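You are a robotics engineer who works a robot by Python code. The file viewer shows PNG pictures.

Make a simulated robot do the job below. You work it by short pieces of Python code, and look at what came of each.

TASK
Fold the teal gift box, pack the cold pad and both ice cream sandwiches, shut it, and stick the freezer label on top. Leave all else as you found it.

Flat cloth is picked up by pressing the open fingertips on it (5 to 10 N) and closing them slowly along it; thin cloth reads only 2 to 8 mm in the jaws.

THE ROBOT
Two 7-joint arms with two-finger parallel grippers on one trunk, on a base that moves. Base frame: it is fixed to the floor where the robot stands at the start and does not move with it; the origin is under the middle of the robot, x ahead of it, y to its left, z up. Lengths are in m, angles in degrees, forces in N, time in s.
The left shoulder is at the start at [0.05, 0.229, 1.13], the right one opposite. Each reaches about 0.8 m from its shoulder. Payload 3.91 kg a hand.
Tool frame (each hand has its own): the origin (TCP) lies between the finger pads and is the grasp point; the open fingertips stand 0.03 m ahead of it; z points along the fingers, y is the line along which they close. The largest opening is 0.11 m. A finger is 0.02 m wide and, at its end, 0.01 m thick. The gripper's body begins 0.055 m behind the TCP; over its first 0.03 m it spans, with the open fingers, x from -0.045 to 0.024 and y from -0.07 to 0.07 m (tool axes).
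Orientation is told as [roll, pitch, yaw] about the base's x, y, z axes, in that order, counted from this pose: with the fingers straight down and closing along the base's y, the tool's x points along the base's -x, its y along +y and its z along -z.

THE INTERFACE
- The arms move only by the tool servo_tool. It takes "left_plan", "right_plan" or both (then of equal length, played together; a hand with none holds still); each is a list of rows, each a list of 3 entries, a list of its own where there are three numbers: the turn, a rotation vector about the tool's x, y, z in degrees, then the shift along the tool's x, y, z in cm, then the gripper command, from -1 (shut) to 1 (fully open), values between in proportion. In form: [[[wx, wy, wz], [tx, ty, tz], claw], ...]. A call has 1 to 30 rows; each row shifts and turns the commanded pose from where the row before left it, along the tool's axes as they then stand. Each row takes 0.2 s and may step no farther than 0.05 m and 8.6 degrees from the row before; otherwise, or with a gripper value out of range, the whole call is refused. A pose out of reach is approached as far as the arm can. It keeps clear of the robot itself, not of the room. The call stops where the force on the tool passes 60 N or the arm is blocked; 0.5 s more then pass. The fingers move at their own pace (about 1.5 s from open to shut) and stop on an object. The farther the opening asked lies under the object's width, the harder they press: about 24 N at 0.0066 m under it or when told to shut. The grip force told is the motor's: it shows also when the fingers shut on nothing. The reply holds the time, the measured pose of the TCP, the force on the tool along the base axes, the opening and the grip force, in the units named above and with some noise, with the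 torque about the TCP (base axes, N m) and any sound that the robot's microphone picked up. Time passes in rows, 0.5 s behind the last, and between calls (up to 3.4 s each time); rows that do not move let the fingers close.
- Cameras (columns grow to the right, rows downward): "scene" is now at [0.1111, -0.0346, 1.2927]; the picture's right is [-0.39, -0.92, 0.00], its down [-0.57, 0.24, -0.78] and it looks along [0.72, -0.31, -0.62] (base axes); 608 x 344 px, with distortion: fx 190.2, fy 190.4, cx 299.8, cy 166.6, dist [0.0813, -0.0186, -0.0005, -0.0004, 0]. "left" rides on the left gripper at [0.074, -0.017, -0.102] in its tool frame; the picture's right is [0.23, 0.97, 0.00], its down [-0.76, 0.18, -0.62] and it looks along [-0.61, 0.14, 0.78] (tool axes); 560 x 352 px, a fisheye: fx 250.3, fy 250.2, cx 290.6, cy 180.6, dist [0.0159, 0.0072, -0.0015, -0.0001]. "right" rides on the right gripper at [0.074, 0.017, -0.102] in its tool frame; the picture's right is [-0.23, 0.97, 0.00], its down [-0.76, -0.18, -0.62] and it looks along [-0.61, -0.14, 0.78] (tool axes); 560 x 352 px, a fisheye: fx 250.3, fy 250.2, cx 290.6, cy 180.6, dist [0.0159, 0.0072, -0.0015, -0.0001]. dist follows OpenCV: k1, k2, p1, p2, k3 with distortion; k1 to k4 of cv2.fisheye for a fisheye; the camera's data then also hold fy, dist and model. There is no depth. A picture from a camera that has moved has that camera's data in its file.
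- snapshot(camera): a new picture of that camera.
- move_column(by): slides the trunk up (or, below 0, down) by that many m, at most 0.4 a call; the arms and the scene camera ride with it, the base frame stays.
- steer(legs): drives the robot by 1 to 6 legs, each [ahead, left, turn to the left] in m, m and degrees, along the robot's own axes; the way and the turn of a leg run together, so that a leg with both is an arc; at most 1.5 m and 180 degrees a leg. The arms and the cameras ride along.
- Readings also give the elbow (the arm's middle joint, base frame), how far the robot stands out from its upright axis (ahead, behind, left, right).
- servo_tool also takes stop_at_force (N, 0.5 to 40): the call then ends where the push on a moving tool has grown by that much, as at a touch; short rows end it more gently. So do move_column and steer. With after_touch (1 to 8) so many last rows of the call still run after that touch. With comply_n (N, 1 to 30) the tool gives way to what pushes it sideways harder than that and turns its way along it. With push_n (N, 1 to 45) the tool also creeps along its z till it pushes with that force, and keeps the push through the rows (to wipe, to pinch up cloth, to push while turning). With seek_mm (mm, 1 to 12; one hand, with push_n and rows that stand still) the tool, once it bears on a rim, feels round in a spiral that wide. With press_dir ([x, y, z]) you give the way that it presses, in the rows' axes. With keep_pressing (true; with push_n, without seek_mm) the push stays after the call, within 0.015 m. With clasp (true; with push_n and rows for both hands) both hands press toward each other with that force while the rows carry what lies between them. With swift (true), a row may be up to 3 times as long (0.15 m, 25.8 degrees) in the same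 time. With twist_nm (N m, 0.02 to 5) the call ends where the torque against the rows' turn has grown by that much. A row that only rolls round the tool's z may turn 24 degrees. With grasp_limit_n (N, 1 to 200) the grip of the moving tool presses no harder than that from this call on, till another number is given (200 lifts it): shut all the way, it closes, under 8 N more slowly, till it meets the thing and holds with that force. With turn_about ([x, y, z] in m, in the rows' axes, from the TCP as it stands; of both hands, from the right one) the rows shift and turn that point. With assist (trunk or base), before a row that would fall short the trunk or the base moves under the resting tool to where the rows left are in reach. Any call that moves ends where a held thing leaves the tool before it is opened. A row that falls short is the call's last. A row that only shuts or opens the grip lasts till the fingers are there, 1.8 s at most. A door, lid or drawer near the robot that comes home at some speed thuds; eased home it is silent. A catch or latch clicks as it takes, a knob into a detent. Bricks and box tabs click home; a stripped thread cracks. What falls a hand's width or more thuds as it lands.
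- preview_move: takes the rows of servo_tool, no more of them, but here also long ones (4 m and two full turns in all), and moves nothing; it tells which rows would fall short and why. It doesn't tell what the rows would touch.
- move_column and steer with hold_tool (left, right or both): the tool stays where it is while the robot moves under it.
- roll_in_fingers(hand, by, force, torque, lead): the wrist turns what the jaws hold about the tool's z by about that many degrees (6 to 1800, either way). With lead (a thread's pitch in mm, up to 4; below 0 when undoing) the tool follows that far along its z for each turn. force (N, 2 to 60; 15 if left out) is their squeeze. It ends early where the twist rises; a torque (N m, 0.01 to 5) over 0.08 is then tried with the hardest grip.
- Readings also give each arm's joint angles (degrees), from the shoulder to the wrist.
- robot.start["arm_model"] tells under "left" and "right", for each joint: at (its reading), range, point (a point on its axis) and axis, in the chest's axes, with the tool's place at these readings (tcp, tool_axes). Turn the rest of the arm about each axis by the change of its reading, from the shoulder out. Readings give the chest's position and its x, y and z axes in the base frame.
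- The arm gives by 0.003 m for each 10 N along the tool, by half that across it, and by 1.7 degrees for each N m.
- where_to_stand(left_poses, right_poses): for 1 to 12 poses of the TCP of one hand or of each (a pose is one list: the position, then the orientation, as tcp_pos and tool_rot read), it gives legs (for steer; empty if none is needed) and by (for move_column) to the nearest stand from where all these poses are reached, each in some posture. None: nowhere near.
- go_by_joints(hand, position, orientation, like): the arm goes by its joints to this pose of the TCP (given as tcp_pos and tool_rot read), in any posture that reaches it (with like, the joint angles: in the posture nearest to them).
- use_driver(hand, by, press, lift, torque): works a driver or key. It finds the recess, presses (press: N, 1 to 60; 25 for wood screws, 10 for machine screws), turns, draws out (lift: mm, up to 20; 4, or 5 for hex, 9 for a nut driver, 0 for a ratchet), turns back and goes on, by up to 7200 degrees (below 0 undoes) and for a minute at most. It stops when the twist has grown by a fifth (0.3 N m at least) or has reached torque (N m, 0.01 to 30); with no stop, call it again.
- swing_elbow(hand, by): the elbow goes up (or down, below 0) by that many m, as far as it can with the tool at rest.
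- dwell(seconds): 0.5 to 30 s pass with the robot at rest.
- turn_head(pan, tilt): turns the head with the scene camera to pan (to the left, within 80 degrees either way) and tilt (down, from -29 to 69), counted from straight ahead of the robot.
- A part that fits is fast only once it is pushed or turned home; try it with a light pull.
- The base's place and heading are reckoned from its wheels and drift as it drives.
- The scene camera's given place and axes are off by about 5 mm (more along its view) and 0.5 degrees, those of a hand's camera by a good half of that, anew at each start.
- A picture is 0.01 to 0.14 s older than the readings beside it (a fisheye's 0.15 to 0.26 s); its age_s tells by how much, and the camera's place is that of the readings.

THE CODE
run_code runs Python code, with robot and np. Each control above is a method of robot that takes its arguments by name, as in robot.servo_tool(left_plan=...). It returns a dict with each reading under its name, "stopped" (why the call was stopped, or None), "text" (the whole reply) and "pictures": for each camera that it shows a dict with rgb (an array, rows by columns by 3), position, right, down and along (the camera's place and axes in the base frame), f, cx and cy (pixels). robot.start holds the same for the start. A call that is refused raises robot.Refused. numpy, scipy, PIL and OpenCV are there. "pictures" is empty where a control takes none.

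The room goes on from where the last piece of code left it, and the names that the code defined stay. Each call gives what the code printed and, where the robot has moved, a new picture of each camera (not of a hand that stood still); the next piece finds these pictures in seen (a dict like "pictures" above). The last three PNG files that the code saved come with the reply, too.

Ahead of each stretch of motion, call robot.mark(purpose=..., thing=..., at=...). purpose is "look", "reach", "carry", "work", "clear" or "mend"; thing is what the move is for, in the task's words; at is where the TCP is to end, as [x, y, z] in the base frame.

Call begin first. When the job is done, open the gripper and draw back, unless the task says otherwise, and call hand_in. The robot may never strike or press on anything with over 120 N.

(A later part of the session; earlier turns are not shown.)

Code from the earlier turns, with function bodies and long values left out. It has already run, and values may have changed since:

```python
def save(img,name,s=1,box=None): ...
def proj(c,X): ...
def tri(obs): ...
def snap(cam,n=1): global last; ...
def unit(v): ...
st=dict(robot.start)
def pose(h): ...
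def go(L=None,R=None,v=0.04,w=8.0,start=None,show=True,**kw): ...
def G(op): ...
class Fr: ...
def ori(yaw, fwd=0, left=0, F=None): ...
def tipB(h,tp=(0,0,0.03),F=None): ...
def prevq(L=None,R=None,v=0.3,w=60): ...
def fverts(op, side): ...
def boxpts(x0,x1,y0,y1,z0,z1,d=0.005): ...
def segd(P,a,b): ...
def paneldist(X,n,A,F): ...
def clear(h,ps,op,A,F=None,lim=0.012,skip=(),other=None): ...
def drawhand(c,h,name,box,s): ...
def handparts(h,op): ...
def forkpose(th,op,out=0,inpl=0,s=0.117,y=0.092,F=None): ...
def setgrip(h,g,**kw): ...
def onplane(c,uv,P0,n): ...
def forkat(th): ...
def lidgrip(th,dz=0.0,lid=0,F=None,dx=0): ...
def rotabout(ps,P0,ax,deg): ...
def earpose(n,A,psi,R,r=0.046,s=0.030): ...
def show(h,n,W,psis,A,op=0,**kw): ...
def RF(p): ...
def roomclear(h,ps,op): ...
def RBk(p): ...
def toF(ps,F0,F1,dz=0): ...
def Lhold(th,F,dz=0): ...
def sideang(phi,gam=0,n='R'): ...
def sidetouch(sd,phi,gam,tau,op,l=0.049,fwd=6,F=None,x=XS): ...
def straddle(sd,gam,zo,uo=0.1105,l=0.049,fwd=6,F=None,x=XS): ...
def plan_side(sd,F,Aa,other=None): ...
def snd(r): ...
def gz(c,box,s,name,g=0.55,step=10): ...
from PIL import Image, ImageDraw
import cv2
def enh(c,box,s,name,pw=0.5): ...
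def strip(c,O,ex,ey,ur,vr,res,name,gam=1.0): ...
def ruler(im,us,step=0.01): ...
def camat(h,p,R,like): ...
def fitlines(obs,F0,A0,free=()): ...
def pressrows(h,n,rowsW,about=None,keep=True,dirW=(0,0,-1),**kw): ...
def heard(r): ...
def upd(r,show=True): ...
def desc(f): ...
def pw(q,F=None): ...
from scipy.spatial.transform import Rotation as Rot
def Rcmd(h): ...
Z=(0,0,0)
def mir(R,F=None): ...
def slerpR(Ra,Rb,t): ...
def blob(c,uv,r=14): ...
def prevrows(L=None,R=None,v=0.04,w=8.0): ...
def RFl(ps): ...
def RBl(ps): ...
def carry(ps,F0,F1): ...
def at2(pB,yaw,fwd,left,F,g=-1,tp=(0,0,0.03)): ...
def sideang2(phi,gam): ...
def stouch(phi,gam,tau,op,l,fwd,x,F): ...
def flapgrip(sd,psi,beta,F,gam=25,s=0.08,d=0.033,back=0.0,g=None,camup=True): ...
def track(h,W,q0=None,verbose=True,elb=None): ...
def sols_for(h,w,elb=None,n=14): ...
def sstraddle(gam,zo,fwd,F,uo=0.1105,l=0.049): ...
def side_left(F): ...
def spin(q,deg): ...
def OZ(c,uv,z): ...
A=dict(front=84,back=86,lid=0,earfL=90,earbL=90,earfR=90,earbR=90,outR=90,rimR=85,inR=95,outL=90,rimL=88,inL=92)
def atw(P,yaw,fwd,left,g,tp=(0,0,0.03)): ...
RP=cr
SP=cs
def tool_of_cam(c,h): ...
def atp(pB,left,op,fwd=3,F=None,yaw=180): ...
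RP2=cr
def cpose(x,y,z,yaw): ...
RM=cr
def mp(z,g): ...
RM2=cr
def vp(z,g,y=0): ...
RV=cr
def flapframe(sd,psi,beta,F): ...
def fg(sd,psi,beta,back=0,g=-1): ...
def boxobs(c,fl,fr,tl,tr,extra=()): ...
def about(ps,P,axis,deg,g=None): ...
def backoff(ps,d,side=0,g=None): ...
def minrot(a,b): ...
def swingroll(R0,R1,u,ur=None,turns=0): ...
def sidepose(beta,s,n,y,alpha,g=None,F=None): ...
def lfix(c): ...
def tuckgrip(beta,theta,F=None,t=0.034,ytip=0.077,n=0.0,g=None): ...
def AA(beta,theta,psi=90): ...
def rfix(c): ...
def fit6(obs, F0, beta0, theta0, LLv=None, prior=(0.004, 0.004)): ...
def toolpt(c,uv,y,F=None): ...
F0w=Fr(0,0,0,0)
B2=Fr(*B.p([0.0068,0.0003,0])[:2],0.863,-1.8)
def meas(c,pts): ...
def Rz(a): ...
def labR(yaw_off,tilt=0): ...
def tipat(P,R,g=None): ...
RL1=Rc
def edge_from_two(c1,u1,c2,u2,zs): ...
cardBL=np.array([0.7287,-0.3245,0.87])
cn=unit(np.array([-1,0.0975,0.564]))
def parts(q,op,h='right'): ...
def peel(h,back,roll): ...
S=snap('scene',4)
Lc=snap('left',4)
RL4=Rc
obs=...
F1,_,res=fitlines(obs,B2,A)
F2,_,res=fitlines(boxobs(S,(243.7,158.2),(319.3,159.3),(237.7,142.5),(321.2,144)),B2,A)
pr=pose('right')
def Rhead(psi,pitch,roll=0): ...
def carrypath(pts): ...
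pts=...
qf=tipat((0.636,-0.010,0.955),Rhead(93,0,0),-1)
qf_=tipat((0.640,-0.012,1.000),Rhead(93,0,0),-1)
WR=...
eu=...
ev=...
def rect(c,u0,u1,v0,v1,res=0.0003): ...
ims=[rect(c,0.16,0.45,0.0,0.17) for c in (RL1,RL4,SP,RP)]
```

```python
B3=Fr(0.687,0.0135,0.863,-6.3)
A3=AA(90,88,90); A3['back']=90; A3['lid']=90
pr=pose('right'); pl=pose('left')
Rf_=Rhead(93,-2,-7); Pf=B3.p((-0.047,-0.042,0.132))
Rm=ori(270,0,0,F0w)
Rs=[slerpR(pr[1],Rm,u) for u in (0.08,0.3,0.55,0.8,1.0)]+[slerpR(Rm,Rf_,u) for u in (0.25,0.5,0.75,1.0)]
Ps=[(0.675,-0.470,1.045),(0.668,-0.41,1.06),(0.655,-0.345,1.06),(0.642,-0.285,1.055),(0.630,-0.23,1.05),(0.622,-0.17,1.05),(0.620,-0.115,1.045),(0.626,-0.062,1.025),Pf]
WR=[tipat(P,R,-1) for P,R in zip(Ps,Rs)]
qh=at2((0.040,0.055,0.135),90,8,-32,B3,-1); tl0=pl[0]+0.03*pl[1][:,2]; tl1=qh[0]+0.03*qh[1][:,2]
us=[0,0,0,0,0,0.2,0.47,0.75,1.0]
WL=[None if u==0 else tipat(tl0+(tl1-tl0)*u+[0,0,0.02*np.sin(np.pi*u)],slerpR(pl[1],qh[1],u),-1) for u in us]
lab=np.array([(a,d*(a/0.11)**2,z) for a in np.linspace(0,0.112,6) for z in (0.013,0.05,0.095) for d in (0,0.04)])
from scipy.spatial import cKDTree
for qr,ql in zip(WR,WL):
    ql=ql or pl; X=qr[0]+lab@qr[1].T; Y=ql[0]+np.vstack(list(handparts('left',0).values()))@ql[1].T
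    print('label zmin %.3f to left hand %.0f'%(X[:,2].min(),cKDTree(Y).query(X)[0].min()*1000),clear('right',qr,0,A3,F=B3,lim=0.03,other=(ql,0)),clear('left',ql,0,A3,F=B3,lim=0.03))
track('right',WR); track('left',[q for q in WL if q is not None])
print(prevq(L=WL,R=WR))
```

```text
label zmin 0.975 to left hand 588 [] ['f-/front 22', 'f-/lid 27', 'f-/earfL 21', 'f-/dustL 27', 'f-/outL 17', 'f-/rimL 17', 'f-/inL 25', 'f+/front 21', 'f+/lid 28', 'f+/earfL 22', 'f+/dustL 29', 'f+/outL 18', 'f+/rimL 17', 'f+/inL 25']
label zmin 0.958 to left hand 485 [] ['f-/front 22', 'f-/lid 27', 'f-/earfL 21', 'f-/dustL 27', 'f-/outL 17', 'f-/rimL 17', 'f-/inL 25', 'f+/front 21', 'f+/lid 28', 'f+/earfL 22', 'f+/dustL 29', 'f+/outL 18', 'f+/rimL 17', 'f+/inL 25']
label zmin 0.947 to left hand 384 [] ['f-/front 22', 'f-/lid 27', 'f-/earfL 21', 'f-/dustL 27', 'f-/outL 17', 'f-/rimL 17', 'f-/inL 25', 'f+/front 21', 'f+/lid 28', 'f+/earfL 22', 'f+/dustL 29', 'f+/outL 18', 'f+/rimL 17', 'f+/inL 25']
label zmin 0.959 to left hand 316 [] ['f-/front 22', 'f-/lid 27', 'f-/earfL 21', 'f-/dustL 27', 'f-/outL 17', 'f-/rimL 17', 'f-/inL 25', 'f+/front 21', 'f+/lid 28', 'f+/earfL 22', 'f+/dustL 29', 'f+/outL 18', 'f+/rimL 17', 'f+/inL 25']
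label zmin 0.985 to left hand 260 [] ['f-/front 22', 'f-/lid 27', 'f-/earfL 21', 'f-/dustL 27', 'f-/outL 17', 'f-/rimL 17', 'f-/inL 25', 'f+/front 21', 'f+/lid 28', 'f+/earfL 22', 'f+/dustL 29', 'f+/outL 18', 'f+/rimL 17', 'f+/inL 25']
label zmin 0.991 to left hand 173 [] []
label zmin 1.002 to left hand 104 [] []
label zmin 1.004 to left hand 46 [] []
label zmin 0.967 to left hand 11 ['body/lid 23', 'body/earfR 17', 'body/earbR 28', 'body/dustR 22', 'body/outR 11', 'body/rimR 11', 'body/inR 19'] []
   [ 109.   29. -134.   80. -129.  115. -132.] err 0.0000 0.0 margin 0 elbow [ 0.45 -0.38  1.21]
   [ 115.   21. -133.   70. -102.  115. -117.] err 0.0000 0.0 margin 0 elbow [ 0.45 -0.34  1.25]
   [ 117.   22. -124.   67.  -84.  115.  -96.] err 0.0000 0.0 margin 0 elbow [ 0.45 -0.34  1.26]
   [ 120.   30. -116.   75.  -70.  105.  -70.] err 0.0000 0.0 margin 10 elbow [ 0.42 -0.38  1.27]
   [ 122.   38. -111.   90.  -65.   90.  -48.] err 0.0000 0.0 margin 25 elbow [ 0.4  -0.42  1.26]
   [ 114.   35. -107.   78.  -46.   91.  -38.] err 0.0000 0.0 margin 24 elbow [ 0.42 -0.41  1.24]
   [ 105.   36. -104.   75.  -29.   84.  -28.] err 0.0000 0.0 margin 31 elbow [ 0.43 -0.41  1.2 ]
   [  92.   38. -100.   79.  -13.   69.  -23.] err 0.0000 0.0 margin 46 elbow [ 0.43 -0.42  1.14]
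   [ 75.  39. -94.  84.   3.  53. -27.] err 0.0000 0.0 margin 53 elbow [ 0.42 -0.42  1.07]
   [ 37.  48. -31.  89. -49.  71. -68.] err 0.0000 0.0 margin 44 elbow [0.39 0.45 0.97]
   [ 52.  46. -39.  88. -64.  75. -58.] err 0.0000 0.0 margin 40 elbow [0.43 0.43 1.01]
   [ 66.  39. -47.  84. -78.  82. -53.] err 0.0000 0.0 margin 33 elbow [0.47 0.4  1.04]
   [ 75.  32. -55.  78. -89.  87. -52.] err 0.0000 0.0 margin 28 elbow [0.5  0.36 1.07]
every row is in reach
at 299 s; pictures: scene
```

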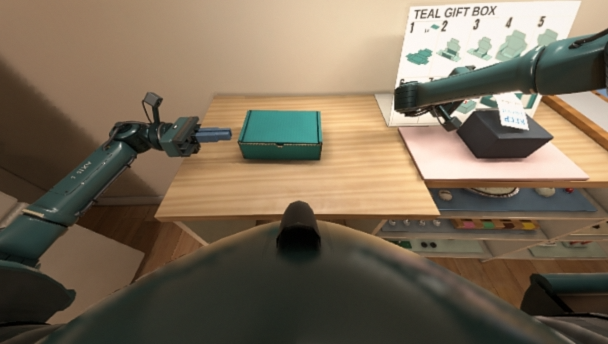

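```python
Pf=B3.p((-0.047,-0.042,0.138)); WR[-1]=tipat(Pf,Rf_,-1)
qh=at2((0.040,0.072,0.152),90,8,-38,B3,-1); tl1=qh[0]+0.03*qh[1][:,2]
WL=[None if u==0 else tipat(tl0+(tl1-tl0)*u+[0,0,0.02*np.sin(np.pi*u)],slerpR(pl[1],qh[1],u),-1) for u in us]
t=prevq(L=WL,R=WR); assert t.startswith('every'),t
robot.mark(purpose='carry',thing='freezer label',at=WR[-1][0].tolist())
r=go(L=WL,R=WR,v=[0.02]+[0.035]*7+[0.02],w=8.2)
print(st['right_joint angles'],np.round(tipB('right',F=B3),4))
Rc=snap('right',4); S=snap('scene',6); Lc=snap('left',4)
save(Rc['rgb'],'r.png',2); save(Lc['rgb'],'l.png',2)
gz(S,(215,60,375,175),7,'s.png',0.8,10)
```

```text
t 306.3 stopped: None
  left [0.7023, 0.1225, 1.0288] [-5.2, 54.7, 82.8] F [1.0, 0.3, 0.0] T [-0.01, -0.01, 0.0] op 0.0002 17.9
  right [0.6371, -0.1005, 1.0413] [-63.9, 20.8, -150.9] F [0.3, 0.3, -0.6] T [0.0, 0.01, 0.0] op 0.0 24.1
   {"left joints allow a turn about the tool's z of": [110.0, -240.0], "right joints allow a turn about the tool's z of": [220.0, -170.0]}
t 307.8 stopped: None
  left [0.7313, 0.0993, 1.0402] [-10.1, 37.1, 77.6] F [-0.5, 0.3, -0.2] T [0.02, 0.02, 0.01] op 0.0002 17.8
  right [0.6402, -0.0526, 0.9997] [-92.0, 6.6, -177.4] F [-0.5, -0.4, -0.8] T [0.01, -0.03, -0.02] op 0.0 24.5
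   {"left joints allow a turn about the tool's z of": [110.0, -230.0], "right joints allow a turn about the tool's z of": [230.0, -180.0]}
[75.2, 39.2, -93.1, 84.3, 2.7, 52.8, -25.1] [-0.044  -0.0412  0.1377]
at 308 s; pictures: scene, right, left, r.png, l.png, s.png
```

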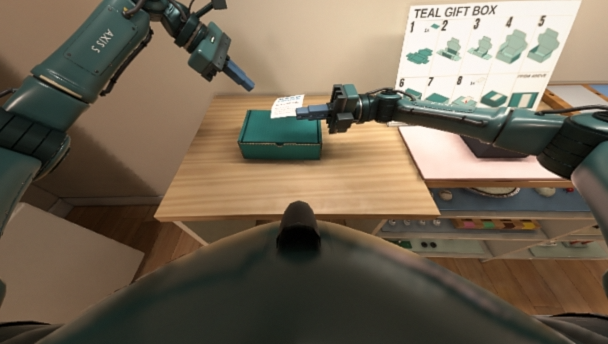

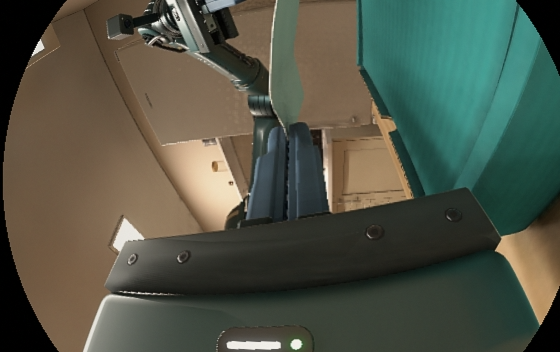

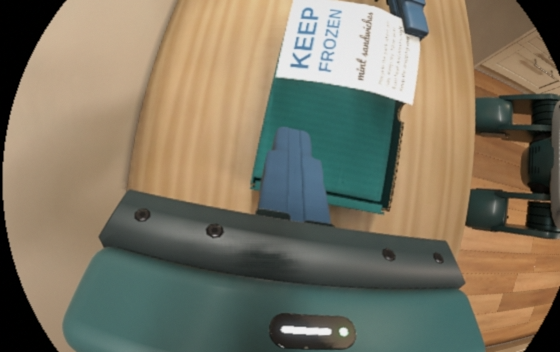

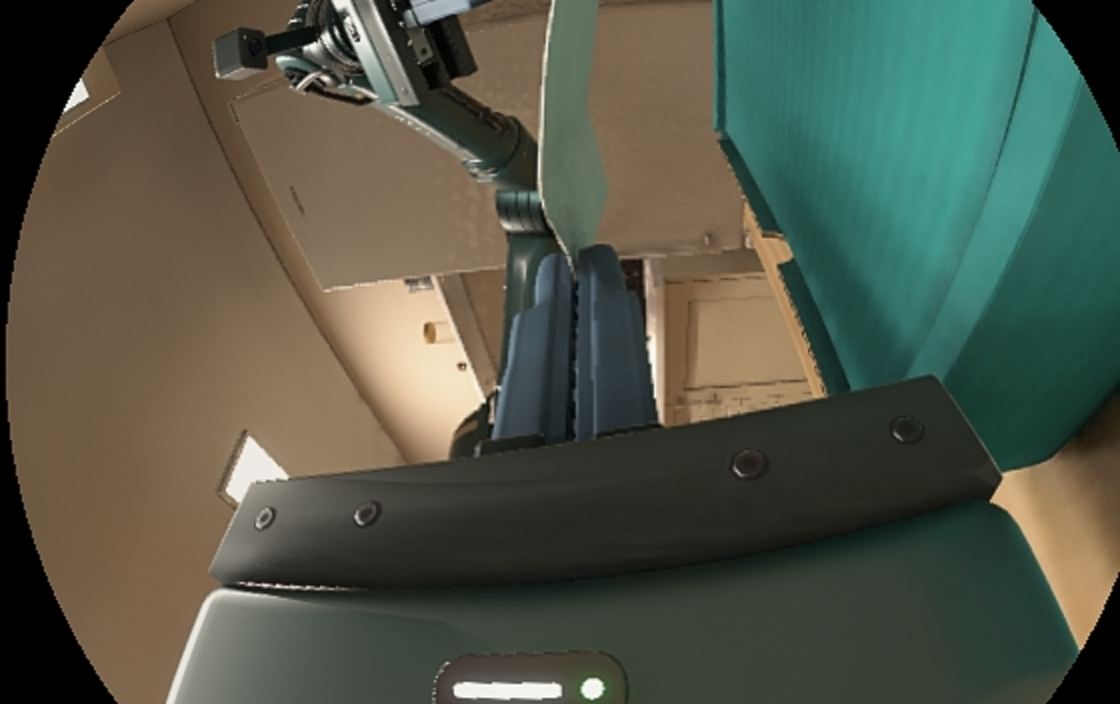

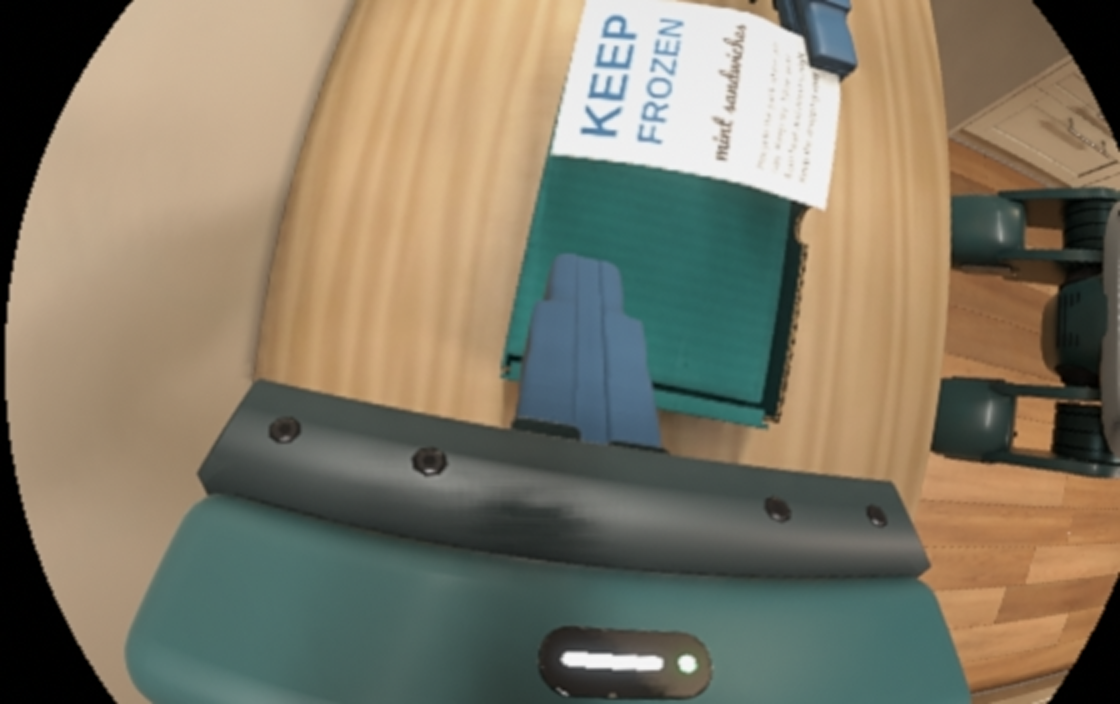

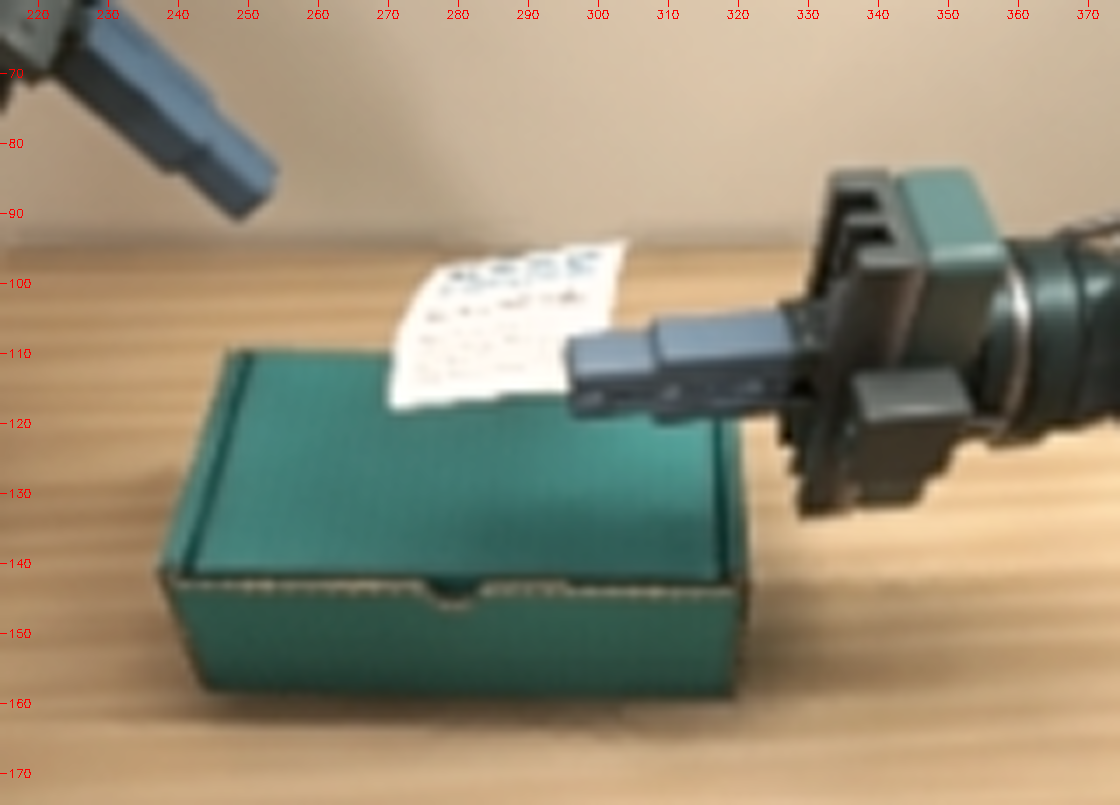

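```python
gz(Lc,(240,0,440,225),5,'l.png',0.7,10)
gz(Rc,(255,0,325,150),7,'r.png',0.8,10)
gz(S,(260,85,320,125),16,'s.png',1.3,5)
```

```text
at 308 s; pictures: l.png, r.png, s.png
```

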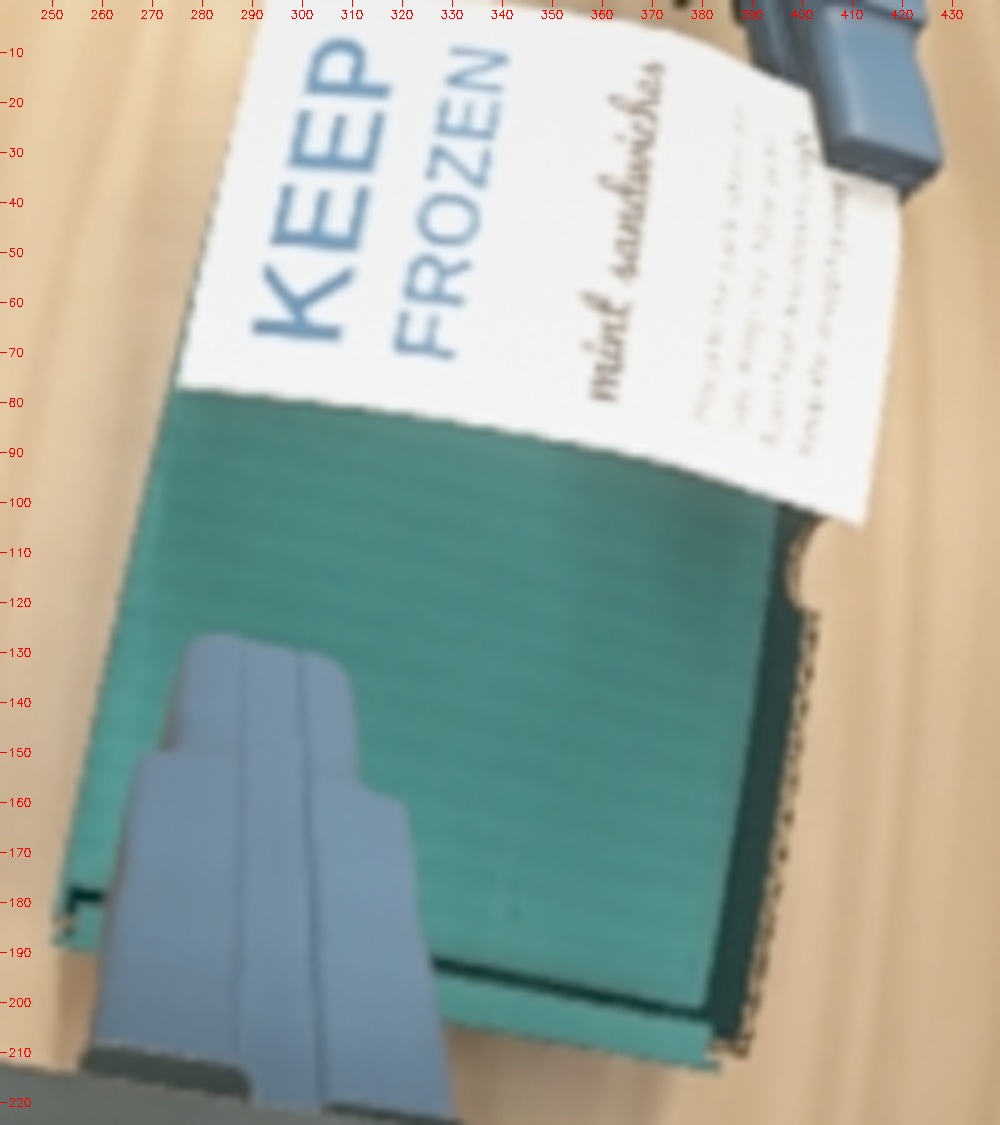

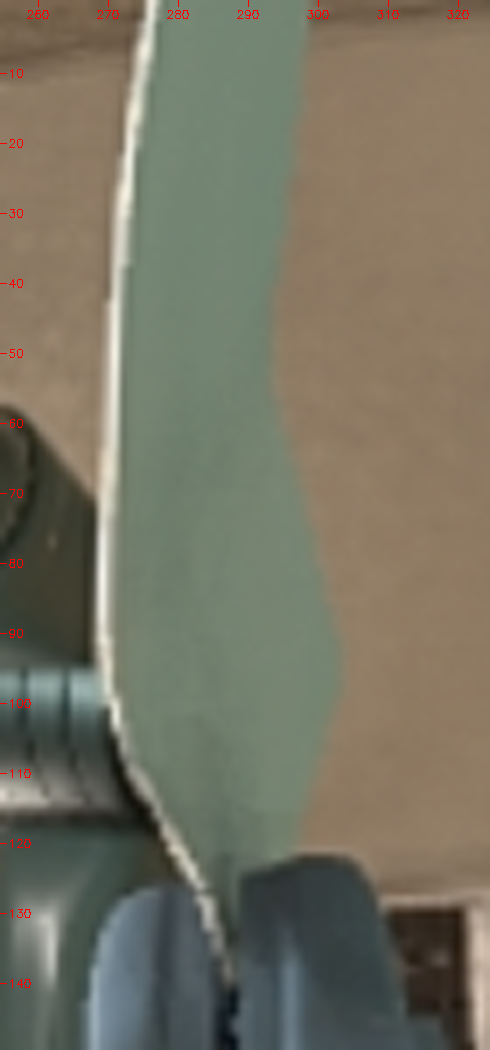

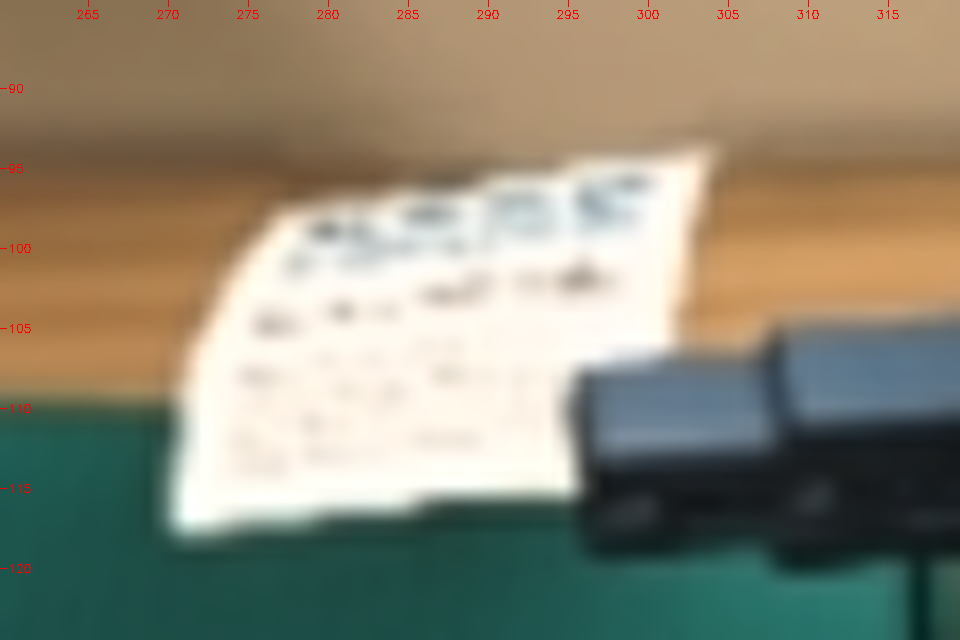

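```python
zl=0.863+0.0675
for nm,uv in [('side wall rear-left',(250.5,188.5)),('side wall front-left',(383.7,214)),('lid rear-left',(253,177)),('lid front-left',(380,200.7)),('lid front edge mid',(395,100)),('lid rear edge mid',(272,82)),('notch',(398,113))]:
    print(nm,np.round(B3.inv(OZ(Lc,uv,zl)),4))
# scene camera bias from the box corners
Sb=dict(S); e=np.mean([proj(S,B3.p(p_))[0]-np.array(u) for p_,u in [((0.067,0.1095,0.069),(246.8,109.7)),((-0.067,0.1095,0.069),(237.5,140.7)),((-0.067,-0.1095,0.069),(321.3,141.7))]],0); print('scene bias px',e)
for nm,obs in [('rear-left',[(Lc,(275.3,77.3)),(S,np.array((277,97.5))+e)]),('front-left',[(Lc,(412.3,104.7)),(S,np.array((270.2,118))+e)]),('front-left R',[(Lc,(412.3,104.7)),(rfix(Rc),(303.5,95))])]:
    X,res=tri(obs); print(nm,np.round(B3.inv(X),4),res)
for z in (0.135,0.14,0.145,0.15): print(z,'rear-right (scene)',np.round(B3.inv(OZ(S,np.array((304.5,93.7))+e,0.863+z)),4),'rear edge (left)',np.round(B3.inv(OZ(Lc,(291.5,1),0.863+z)),4))
print('right tip seen',np.round(B3.inv(OZ(Lc,(414,37),0.863+0.139)),4),'FK',np.round(tipB('right',F=B3),4))
```

```text
side wall rear-left [0.0704 0.1086 0.0675]
side wall front-left [-0.0633  0.11    0.0675]
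lid rear-left [0.07   0.0974 0.0675]
lid front-left [-0.0565  0.0976  0.0675]
lid front edge mid [-0.0572 -0.008   0.0675]
lid rear edge mid [0.0704 0.0008 0.0675]
notch [-0.0621  0.0053  0.0675]
scene bias px [ 0.8466 -1.4797]
rear-left [0.0614 0.0144 0.1121] [array([0.2, 0.8]), array([ 0.2, -0.1])]
front-left [-0.0493  0.0183  0.1283] [array([0.1, 0.6]), array([ 0.2, -0.1])]
front-left R [-0.0495  0.0177  0.1291] [array([ 0.8, -0.3]), array([ 0.4, -0.8])]
0.135 rear-right (scene) [ 0.0439 -0.0608  0.135 ] rear edge (left) [ 0.0601 -0.0495  0.135 ]
0.14 rear-right (scene) [ 0.0355 -0.0608  0.14  ] rear edge (left) [ 0.0593 -0.0453  0.14  ]
0.145 rear-right (scene) [ 0.0272 -0.0607  0.145 ] rear edge (left) [ 0.0585 -0.0411  0.145 ]
0.15 rear-right (scene) [ 0.0188 -0.0607  0.15  ] rear edge (left) [ 0.0578 -0.0368  0.15  ]
right tip seen [-0.043  -0.0388  0.139 ] FK [-0.044  -0.0412  0.1377]
at 308 s; pictures: none, as the robot has not moved
```

```python
pr=pose('right'); pl=pose('left')
Rp=Rz(0.7)@Rhead(92.6,0,-4)
WR=[tipat(B3.p((-0.0445,-0.0395,0.112)),slerpR(pr[1],Rp,0.5),-1),tipat(B3.p((-0.0448,-0.0392,0.097)),slerpR(pr[1],Rp,0.7),-1),tipat(B3.p((-0.045,-0.0392,0.0895)),Rp,-1)]
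WL=[at2((0.048,0.050,0.130),90,8,-24,B3,-1),at2((0.054,0.026,0.108),90,8,-11,B3,-1),at2((0.058,0.009,0.086),90,8,0,B3,-1)]
for qr,ql in zip(WR,WL): print(clear('right',qr,0,A3,F=B3,lim=0.012,other=(ql,0)),clear('left',ql,0,A3,F=B3,lim=0.02))
t=prevq(L=WL,R=WR); assert t.startswith('every'),t
robot.mark(purpose='carry',thing='freezer label',at=WR[-1][0].tolist())
r=go(L=WL,R=WR,v=[0.018,0.016,0.014],w=5)
print(np.round(tipB('right',F=B3),4),np.round(tipB('left',F=B3),4))
Rc=snap('right',4); S=snap('scene',6); Lc=snap('left',4)
save(Rc['rgb'],'r.png',2); save(Lc['rgb'],'l.png',2)
gz(S,(230,85,345,165),10,'s.png',0.9,10)
```

```text
['body/earfR 11', 'body/outR 7', 'body/rimR 9'] []
['f+/lid 11', 'f+/outR 12', 'f+/rimR 10', 'f+/inR 11', 'body/earfR 10', 'body/outR 7', 'body/rimR 9'] []
['f+/lid 5', 'f+/earfR 7', 'f+/dustR 6', 'f+/outR 5', 'f+/rimR 3', 'f+/inR 5', 'body/earfR 11', 'body/outR 8', 'body/rimR 9'] ['f-/back 20', 'f-/lid 17', 'f+/lid 16']
t 310.1 stopped: None
  left [0.743, 0.016, 0.9779] [-7.9, 0.1, 83.6] F [-0.3, -0.6, 0.3] T [0.01, 0.02, 0.0] op 0.0002 17.9
  right [0.6381, -0.0503, 0.9527] [-89.8, 4.2, -176.5] F [0.1, -0.1, 0.4] T [0.01, 0.0, 0.01] op 0.0 24.3
   {"left joints allow a turn about the tool's z of": [130.0, -220.0], "right joints allow a turn about the tool's z of": [230.0, -180.0]}
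[-0.0467 -0.0392  0.0896] [0.0595 0.0086 0.0852]
at 310 s; pictures: scene, right, left, r.png, l.png, s.png
```

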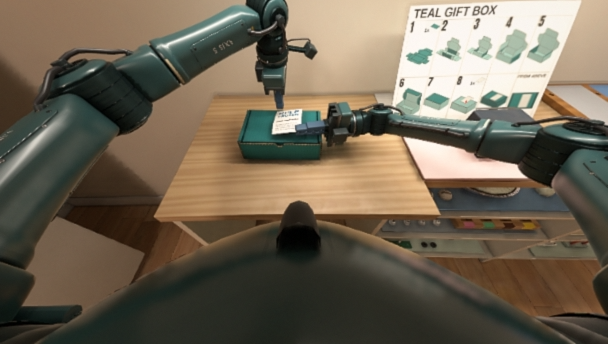

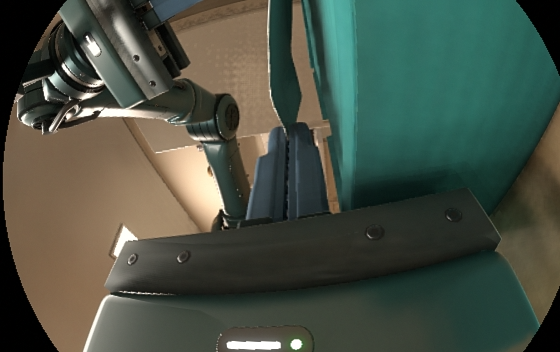

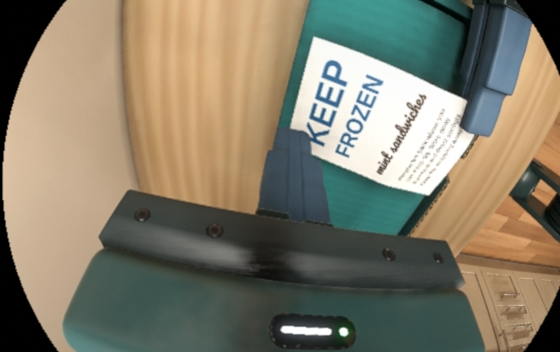

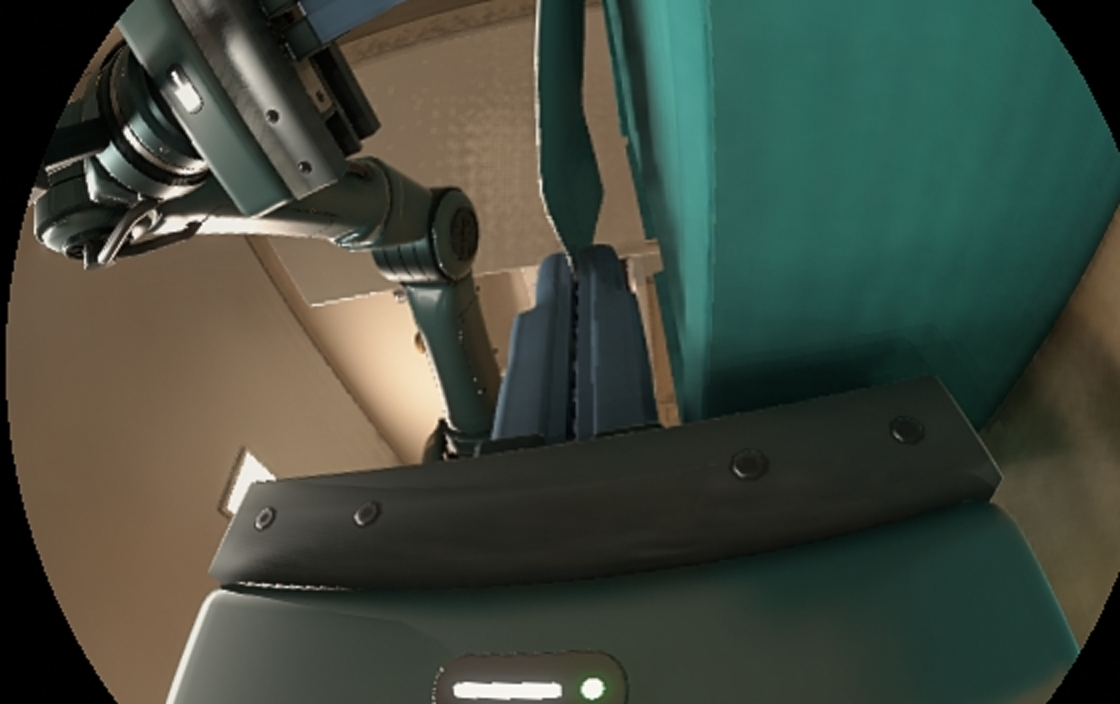

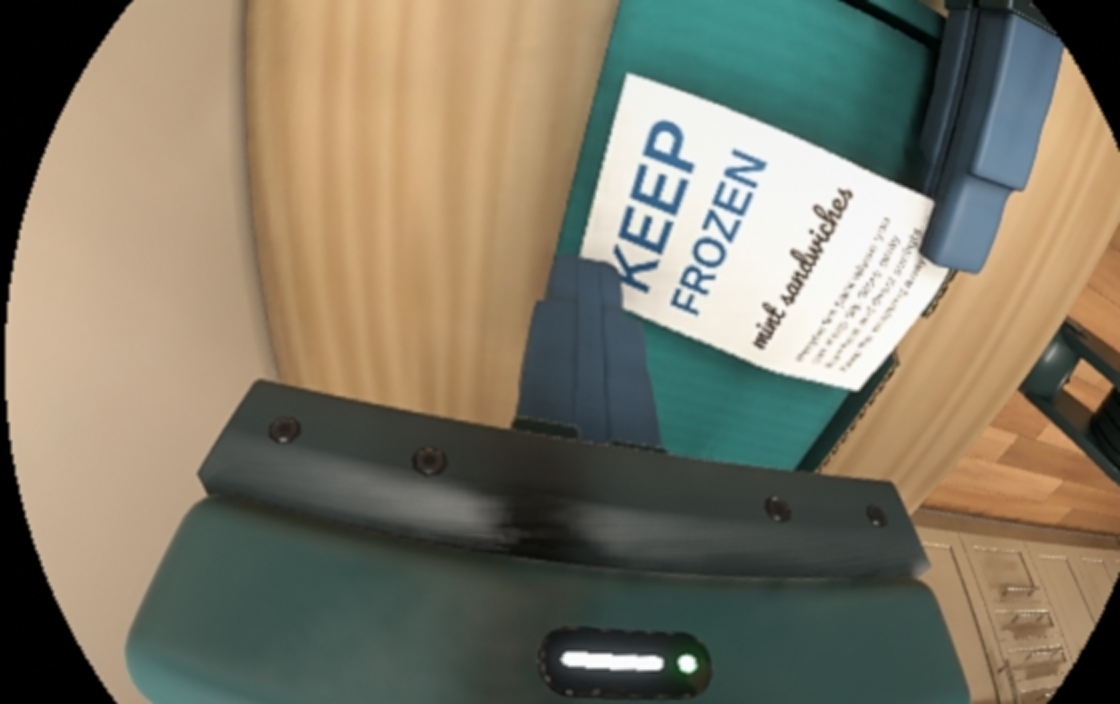

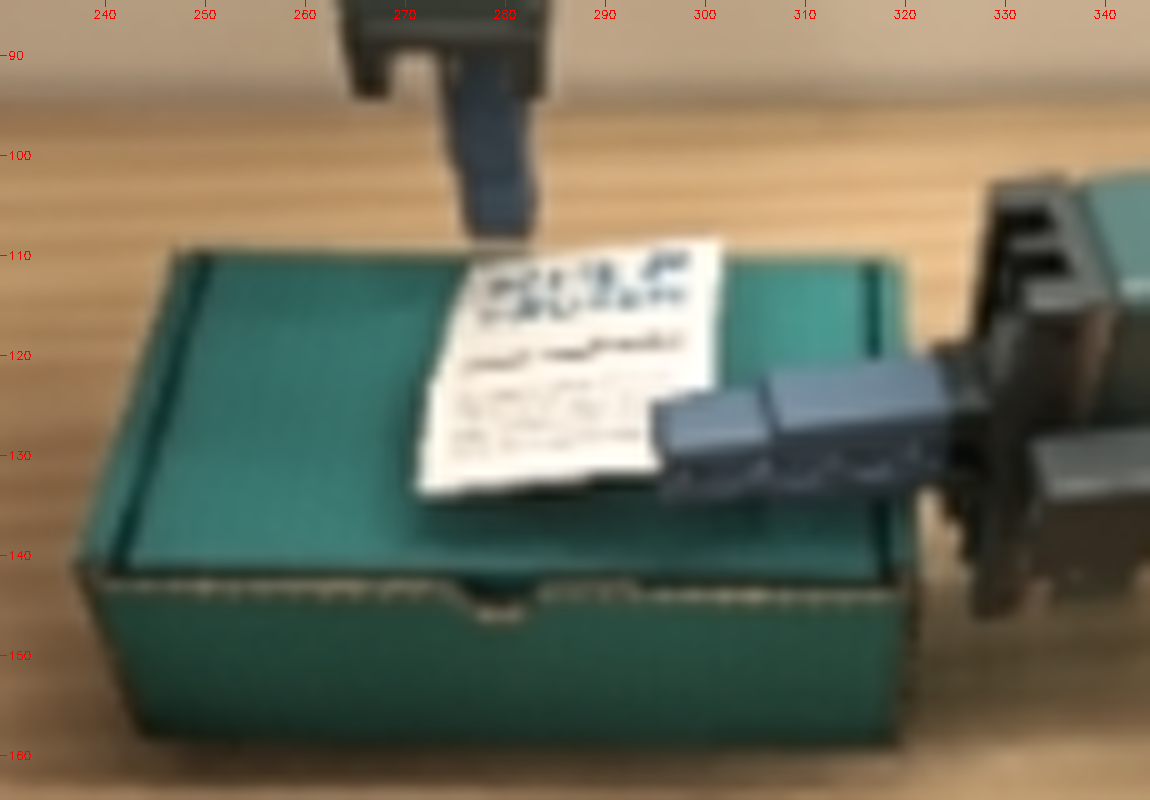

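```python
print('lid rear',[np.round(B3.inv(OZ(Lc,uv,zl)),4) for uv in [(277.8,127),(309.7,1)]])
print('label rear-left part',np.round(B3.inv(OZ(Lc,(290.5,127),zl+0.003)),4))
e=np.mean([proj(S,B3.p(p_))[0]-np.array(u) for p_,u in [((0.0705,0.1095,0.069),(246.8,109.5)),((-0.0635,0.1095,0.069),(237.3,140.7)),((0.0705,-0.1095,0.069),(319.5,110.5))]],0)
for nm,obs in [('rear-right',[(Lc,(313.5,36.5)),(S,np.array((301.8,108.2))+e)]),('front-left',[(Lc,(429.5,195.5)),(S,np.array((271,134))+e)])]:
    X,res=tri(obs); print(nm,np.round(B3.inv(X),4),res)
print('left edge',[np.round(B3.inv(OZ(Lc,uv,zl+dz_)),4) for uv,dz_ in [((313,155.5),0.005),((380,183),0.016)]])
```

```text
lid rear [array([0.0701, 0.0087, 0.0675]), array([ 0.0697, -0.0742,  0.0675])]
label rear-left part [0.0617 0.0048 0.0705]
rear-right [ 0.0621 -0.055   0.0825] [array([-0.4,  0.8]), array([0.2, 0. ])]
front-left [-0.0485  0.021   0.0805] [array([-0.9,  1.5]), array([0.5, 0.2])]
left edge [array([0.0421, 0.02  , 0.0725]), array([-0.0057,  0.0195,  0.0835])]
at 310 s; pictures: none, as the robot has not moved
```

```python
robot.mark(purpose='work',thing='freezer label',at=at2((0.057,0.009,0.068),90,8,0,B3)[0].tolist())
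r=go(L=[at2((0.057,0.009,0.074),90,8,0,B3,-1)],v=0.006,w=5)
r=pressrows('left',6,[(Z,Z,-1)]*5,keep=True)
print('left tip',np.round(tipB('left',F=B3),4))
Lc=snap('left',3); save(Lc['rgb'],'l.png',2)
pr=pose('right'); g=G(0.007); e3y=B3.R[:,1]
p1=pr[0]+[0,0,0.003]
WR=[(p1,pr[1],g),(p1,pr[1],g),(p1-0.028*e3y,pr[1],g)]
for pit in (8,12,16):
    qa=tipat(B3.p((0.0,-0.080,0.0675+0.0145*np.cos(np.radians(pit))-0.027*np.sin(np.radians(pit))*(pit<16)-0.008*(pit>=16))),Rhead(83.7,pit,0),-1)
    print(pit,pw(qa,B3),clear('right',qa,0,A3,F=B3,lim=0.004),[clear('left',at2((x_,-0.049,0.068),90,8,0,B3),0,A3,F=B3,lim=-1,other=(qa,0)) for x_ in (-0.042,0.01,0.06)])
for q in WR: print(clear('right',q,0.007,A3,F=B3,lim=0.008))
```

```text
t 310.9 stopped: None
  left [0.7392, 0.0174, 0.9671] [-7.9, 0.2, 83.5] F [-0.2, -0.2, -0.2] T [-0.01, -0.03, -0.01] op 0.0002 18.1
  right [0.6381, -0.0505, 0.9527] [-89.7, 4.2, -176.5] F [0.5, 0.5, -0.6] T [0.01, 0.0, -0.03] op 0.0 23.8
   {"left joints allow a turn about the tool's z of": [130.0, -230.0]}
t 312.1 stopped: None
  left [0.7392, 0.0164, 0.963] [-7.9, 0.4, 83.5] F [-0.3, -0.4, 5.3] T [-0.01, 0.03, 0.03] op 0.0002 18.3
  right [0.6405, -0.0506, 0.9524] [-89.6, 4.0, -176.7] F [2.1, 1.7, -1.3] T [-0.1, 0.04, -0.07] op 0.0 23.8
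   {"left joints allow a turn about the tool's z of": [130.0, -230.0]}
left tip [0.0557 0.0084 0.0703]
8 ([0.0, -0.08, 0.0781], [-82.0, 0.0, 180.0], 0.0) ['f+/lid 0', 'f+/dustR 3', 'f+/outR 4', 'f+/rimR 0', 'f+/inR 2'] [['hands 32'], ['hands 20'], ['hands 39']]
12 ([0.0, -0.08, 0.0761], [-78.0, 0.0, 180.0], 0.0) ['f+/lid -1', 'f+/dustR 2', 'f+/outR 4', 'f+/rimR -0', 'f+/inR 1'] [['hands 31'], ['hands 20'], ['hands 40']]
16 ([0.0, -0.08, 0.0734], [-74.0, 0.0, -180.0], 0.0) ['f+/lid -1', 'f+/dustR 0', 'f+/outR 3', 'f+/rimR -1', 'f+/inR 1'] [['hands 31'], ['hands 19'], []]
['f+/lid 4', 'f+/earfR 7', 'f+/dustR 6', 'f+/outR 5', 'f+/rimR 3', 'f+/inR 4', 'body/outR 8']
['f+/lid 4', 'f+/earfR 7', 'f+/dustR 6', 'f+/outR 5', 'f+/rimR 3', 'f+/inR 4', 'body/outR 8']
['f+/lid 6', 'f+/earfR 7', 'f+/dustR 7', 'f+/outR 5', 'f+/rimR 3', 'f+/inR 5']
at 312 s; pictures: scene, left, l.png
```

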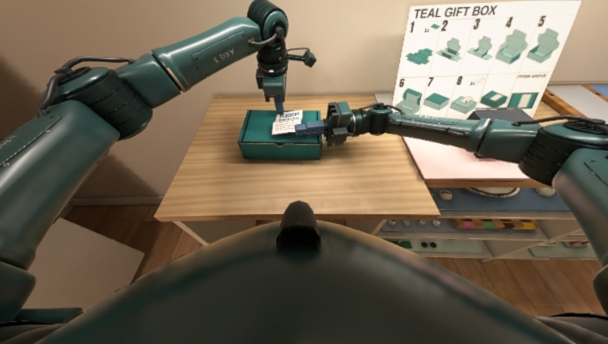

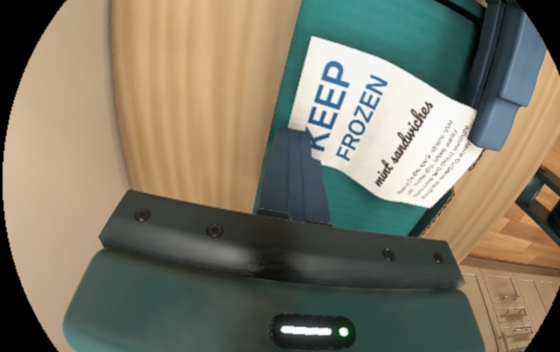

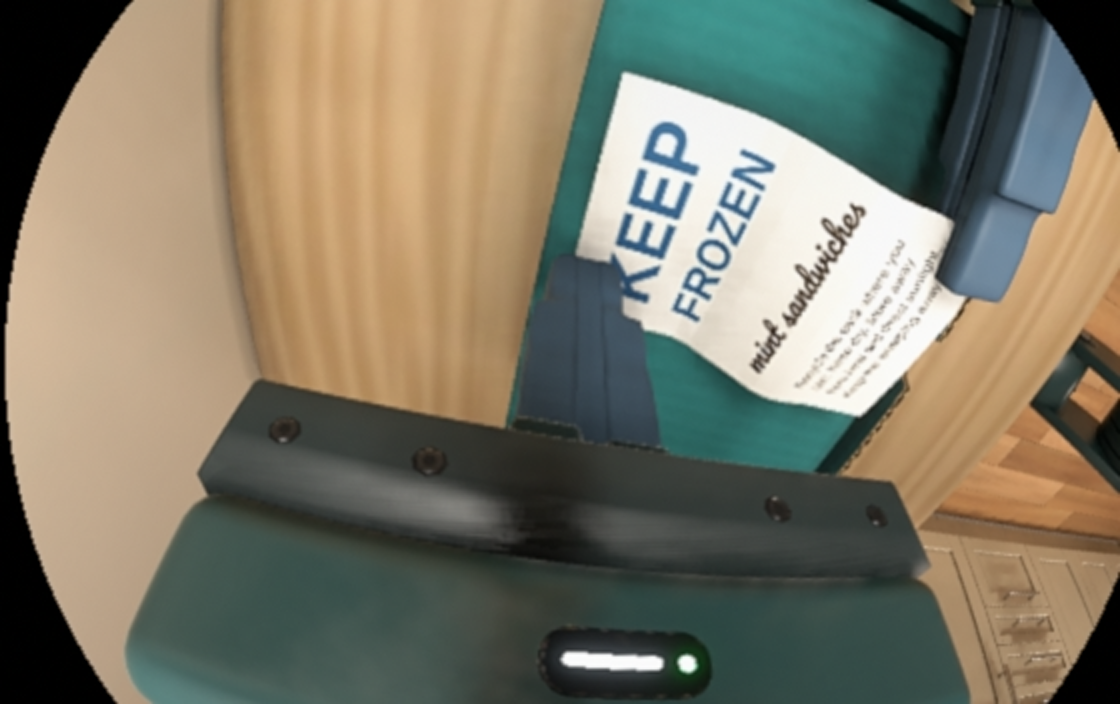

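```python
pr=pose('right'); g=G(0.007); e3x=B3.R[:,0]
p1=pr[0]+[0,0,0.003]+0.001*e3x
qa=tipat(B3.p((0.002,-0.080,0.0825)),Rhead(83.7,14,0),-1)
WR=[(p1,pr[1],g),(p1,pr[1],g),(p1-0.030*e3y+[0,0,0.001],pr[1],g),tipat(B3.p((-0.026,-0.079,0.092)),slerpR(pr[1],qa[1],0.55),G(0.002)),qa]
for q in WR: print(pw(q,B3),clear('right',q,(q[2]+1)*.055,A3,F=B3,lim=0.006,other=(pose('left'),0)))
t=prevq(R=WR); assert t.startswith('every'),t
robot.mark(purpose='clear',thing='freezer label',at=WR[2][0].tolist())
r=go(R=WR[:3],v=[0.004,0.004,0.010],w=6)
Lc=snap('left',3); S=snap('scene',4); Rc=snap('right',2)
save(Lc['rgb'],'l.png',2); gz(S,(230,85,345,165),10,'s.png',0.9,10); gz(Rc,(230,0,380,200),5,'r.png',0.7,10)
```

```text
([-0.0432, -0.0392, 0.0922], [-89.6, 4.0, -170.4], 0.007) ['f+/lid 4', 'f+/dustR 6', 'f+/outR 5', 'f+/rimR 3', 'f+/inR 4']
([-0.0432, -0.0392, 0.0922], [-89.6, 4.0, -170.4], 0.007) ['f+/lid 4', 'f+/dustR 6', 'f+/outR 5', 'f+/rimR 3', 'f+/inR 4']
([-0.0432, -0.0692, 0.0932], [-89.6, 4.0, -170.4], 0.007) ['f+/outR 6', 'f+/rimR 4']
([-0.026, -0.079, 0.092], [-82.2, 1.5, -175.6], 0.002) []
([0.002, -0.08, 0.0825], [-76.0, 0.0, 180.0], 0.0) ['f+/lid 5']
t 313.8 stopped: None
  left [0.7387, 0.0162, 0.9617] [-8.0, 0.4, 83.5] F [0.0, -1.8, 5.0] T [-0.01, -0.01, 0.03] op 0.0002 17.3
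  right [0.638, -0.0801, 0.9575] [-90.1, 4.1, -176.7] F [-0.1, 0.0, 0.5] T [-0.01, 0.0, 0.0] op 0.006 0.1
   {"right joints allow a turn about the tool's z of": [220.0, -180.0]}
at 314 s; pictures: scene, right, l.png, s.png, r.png
```

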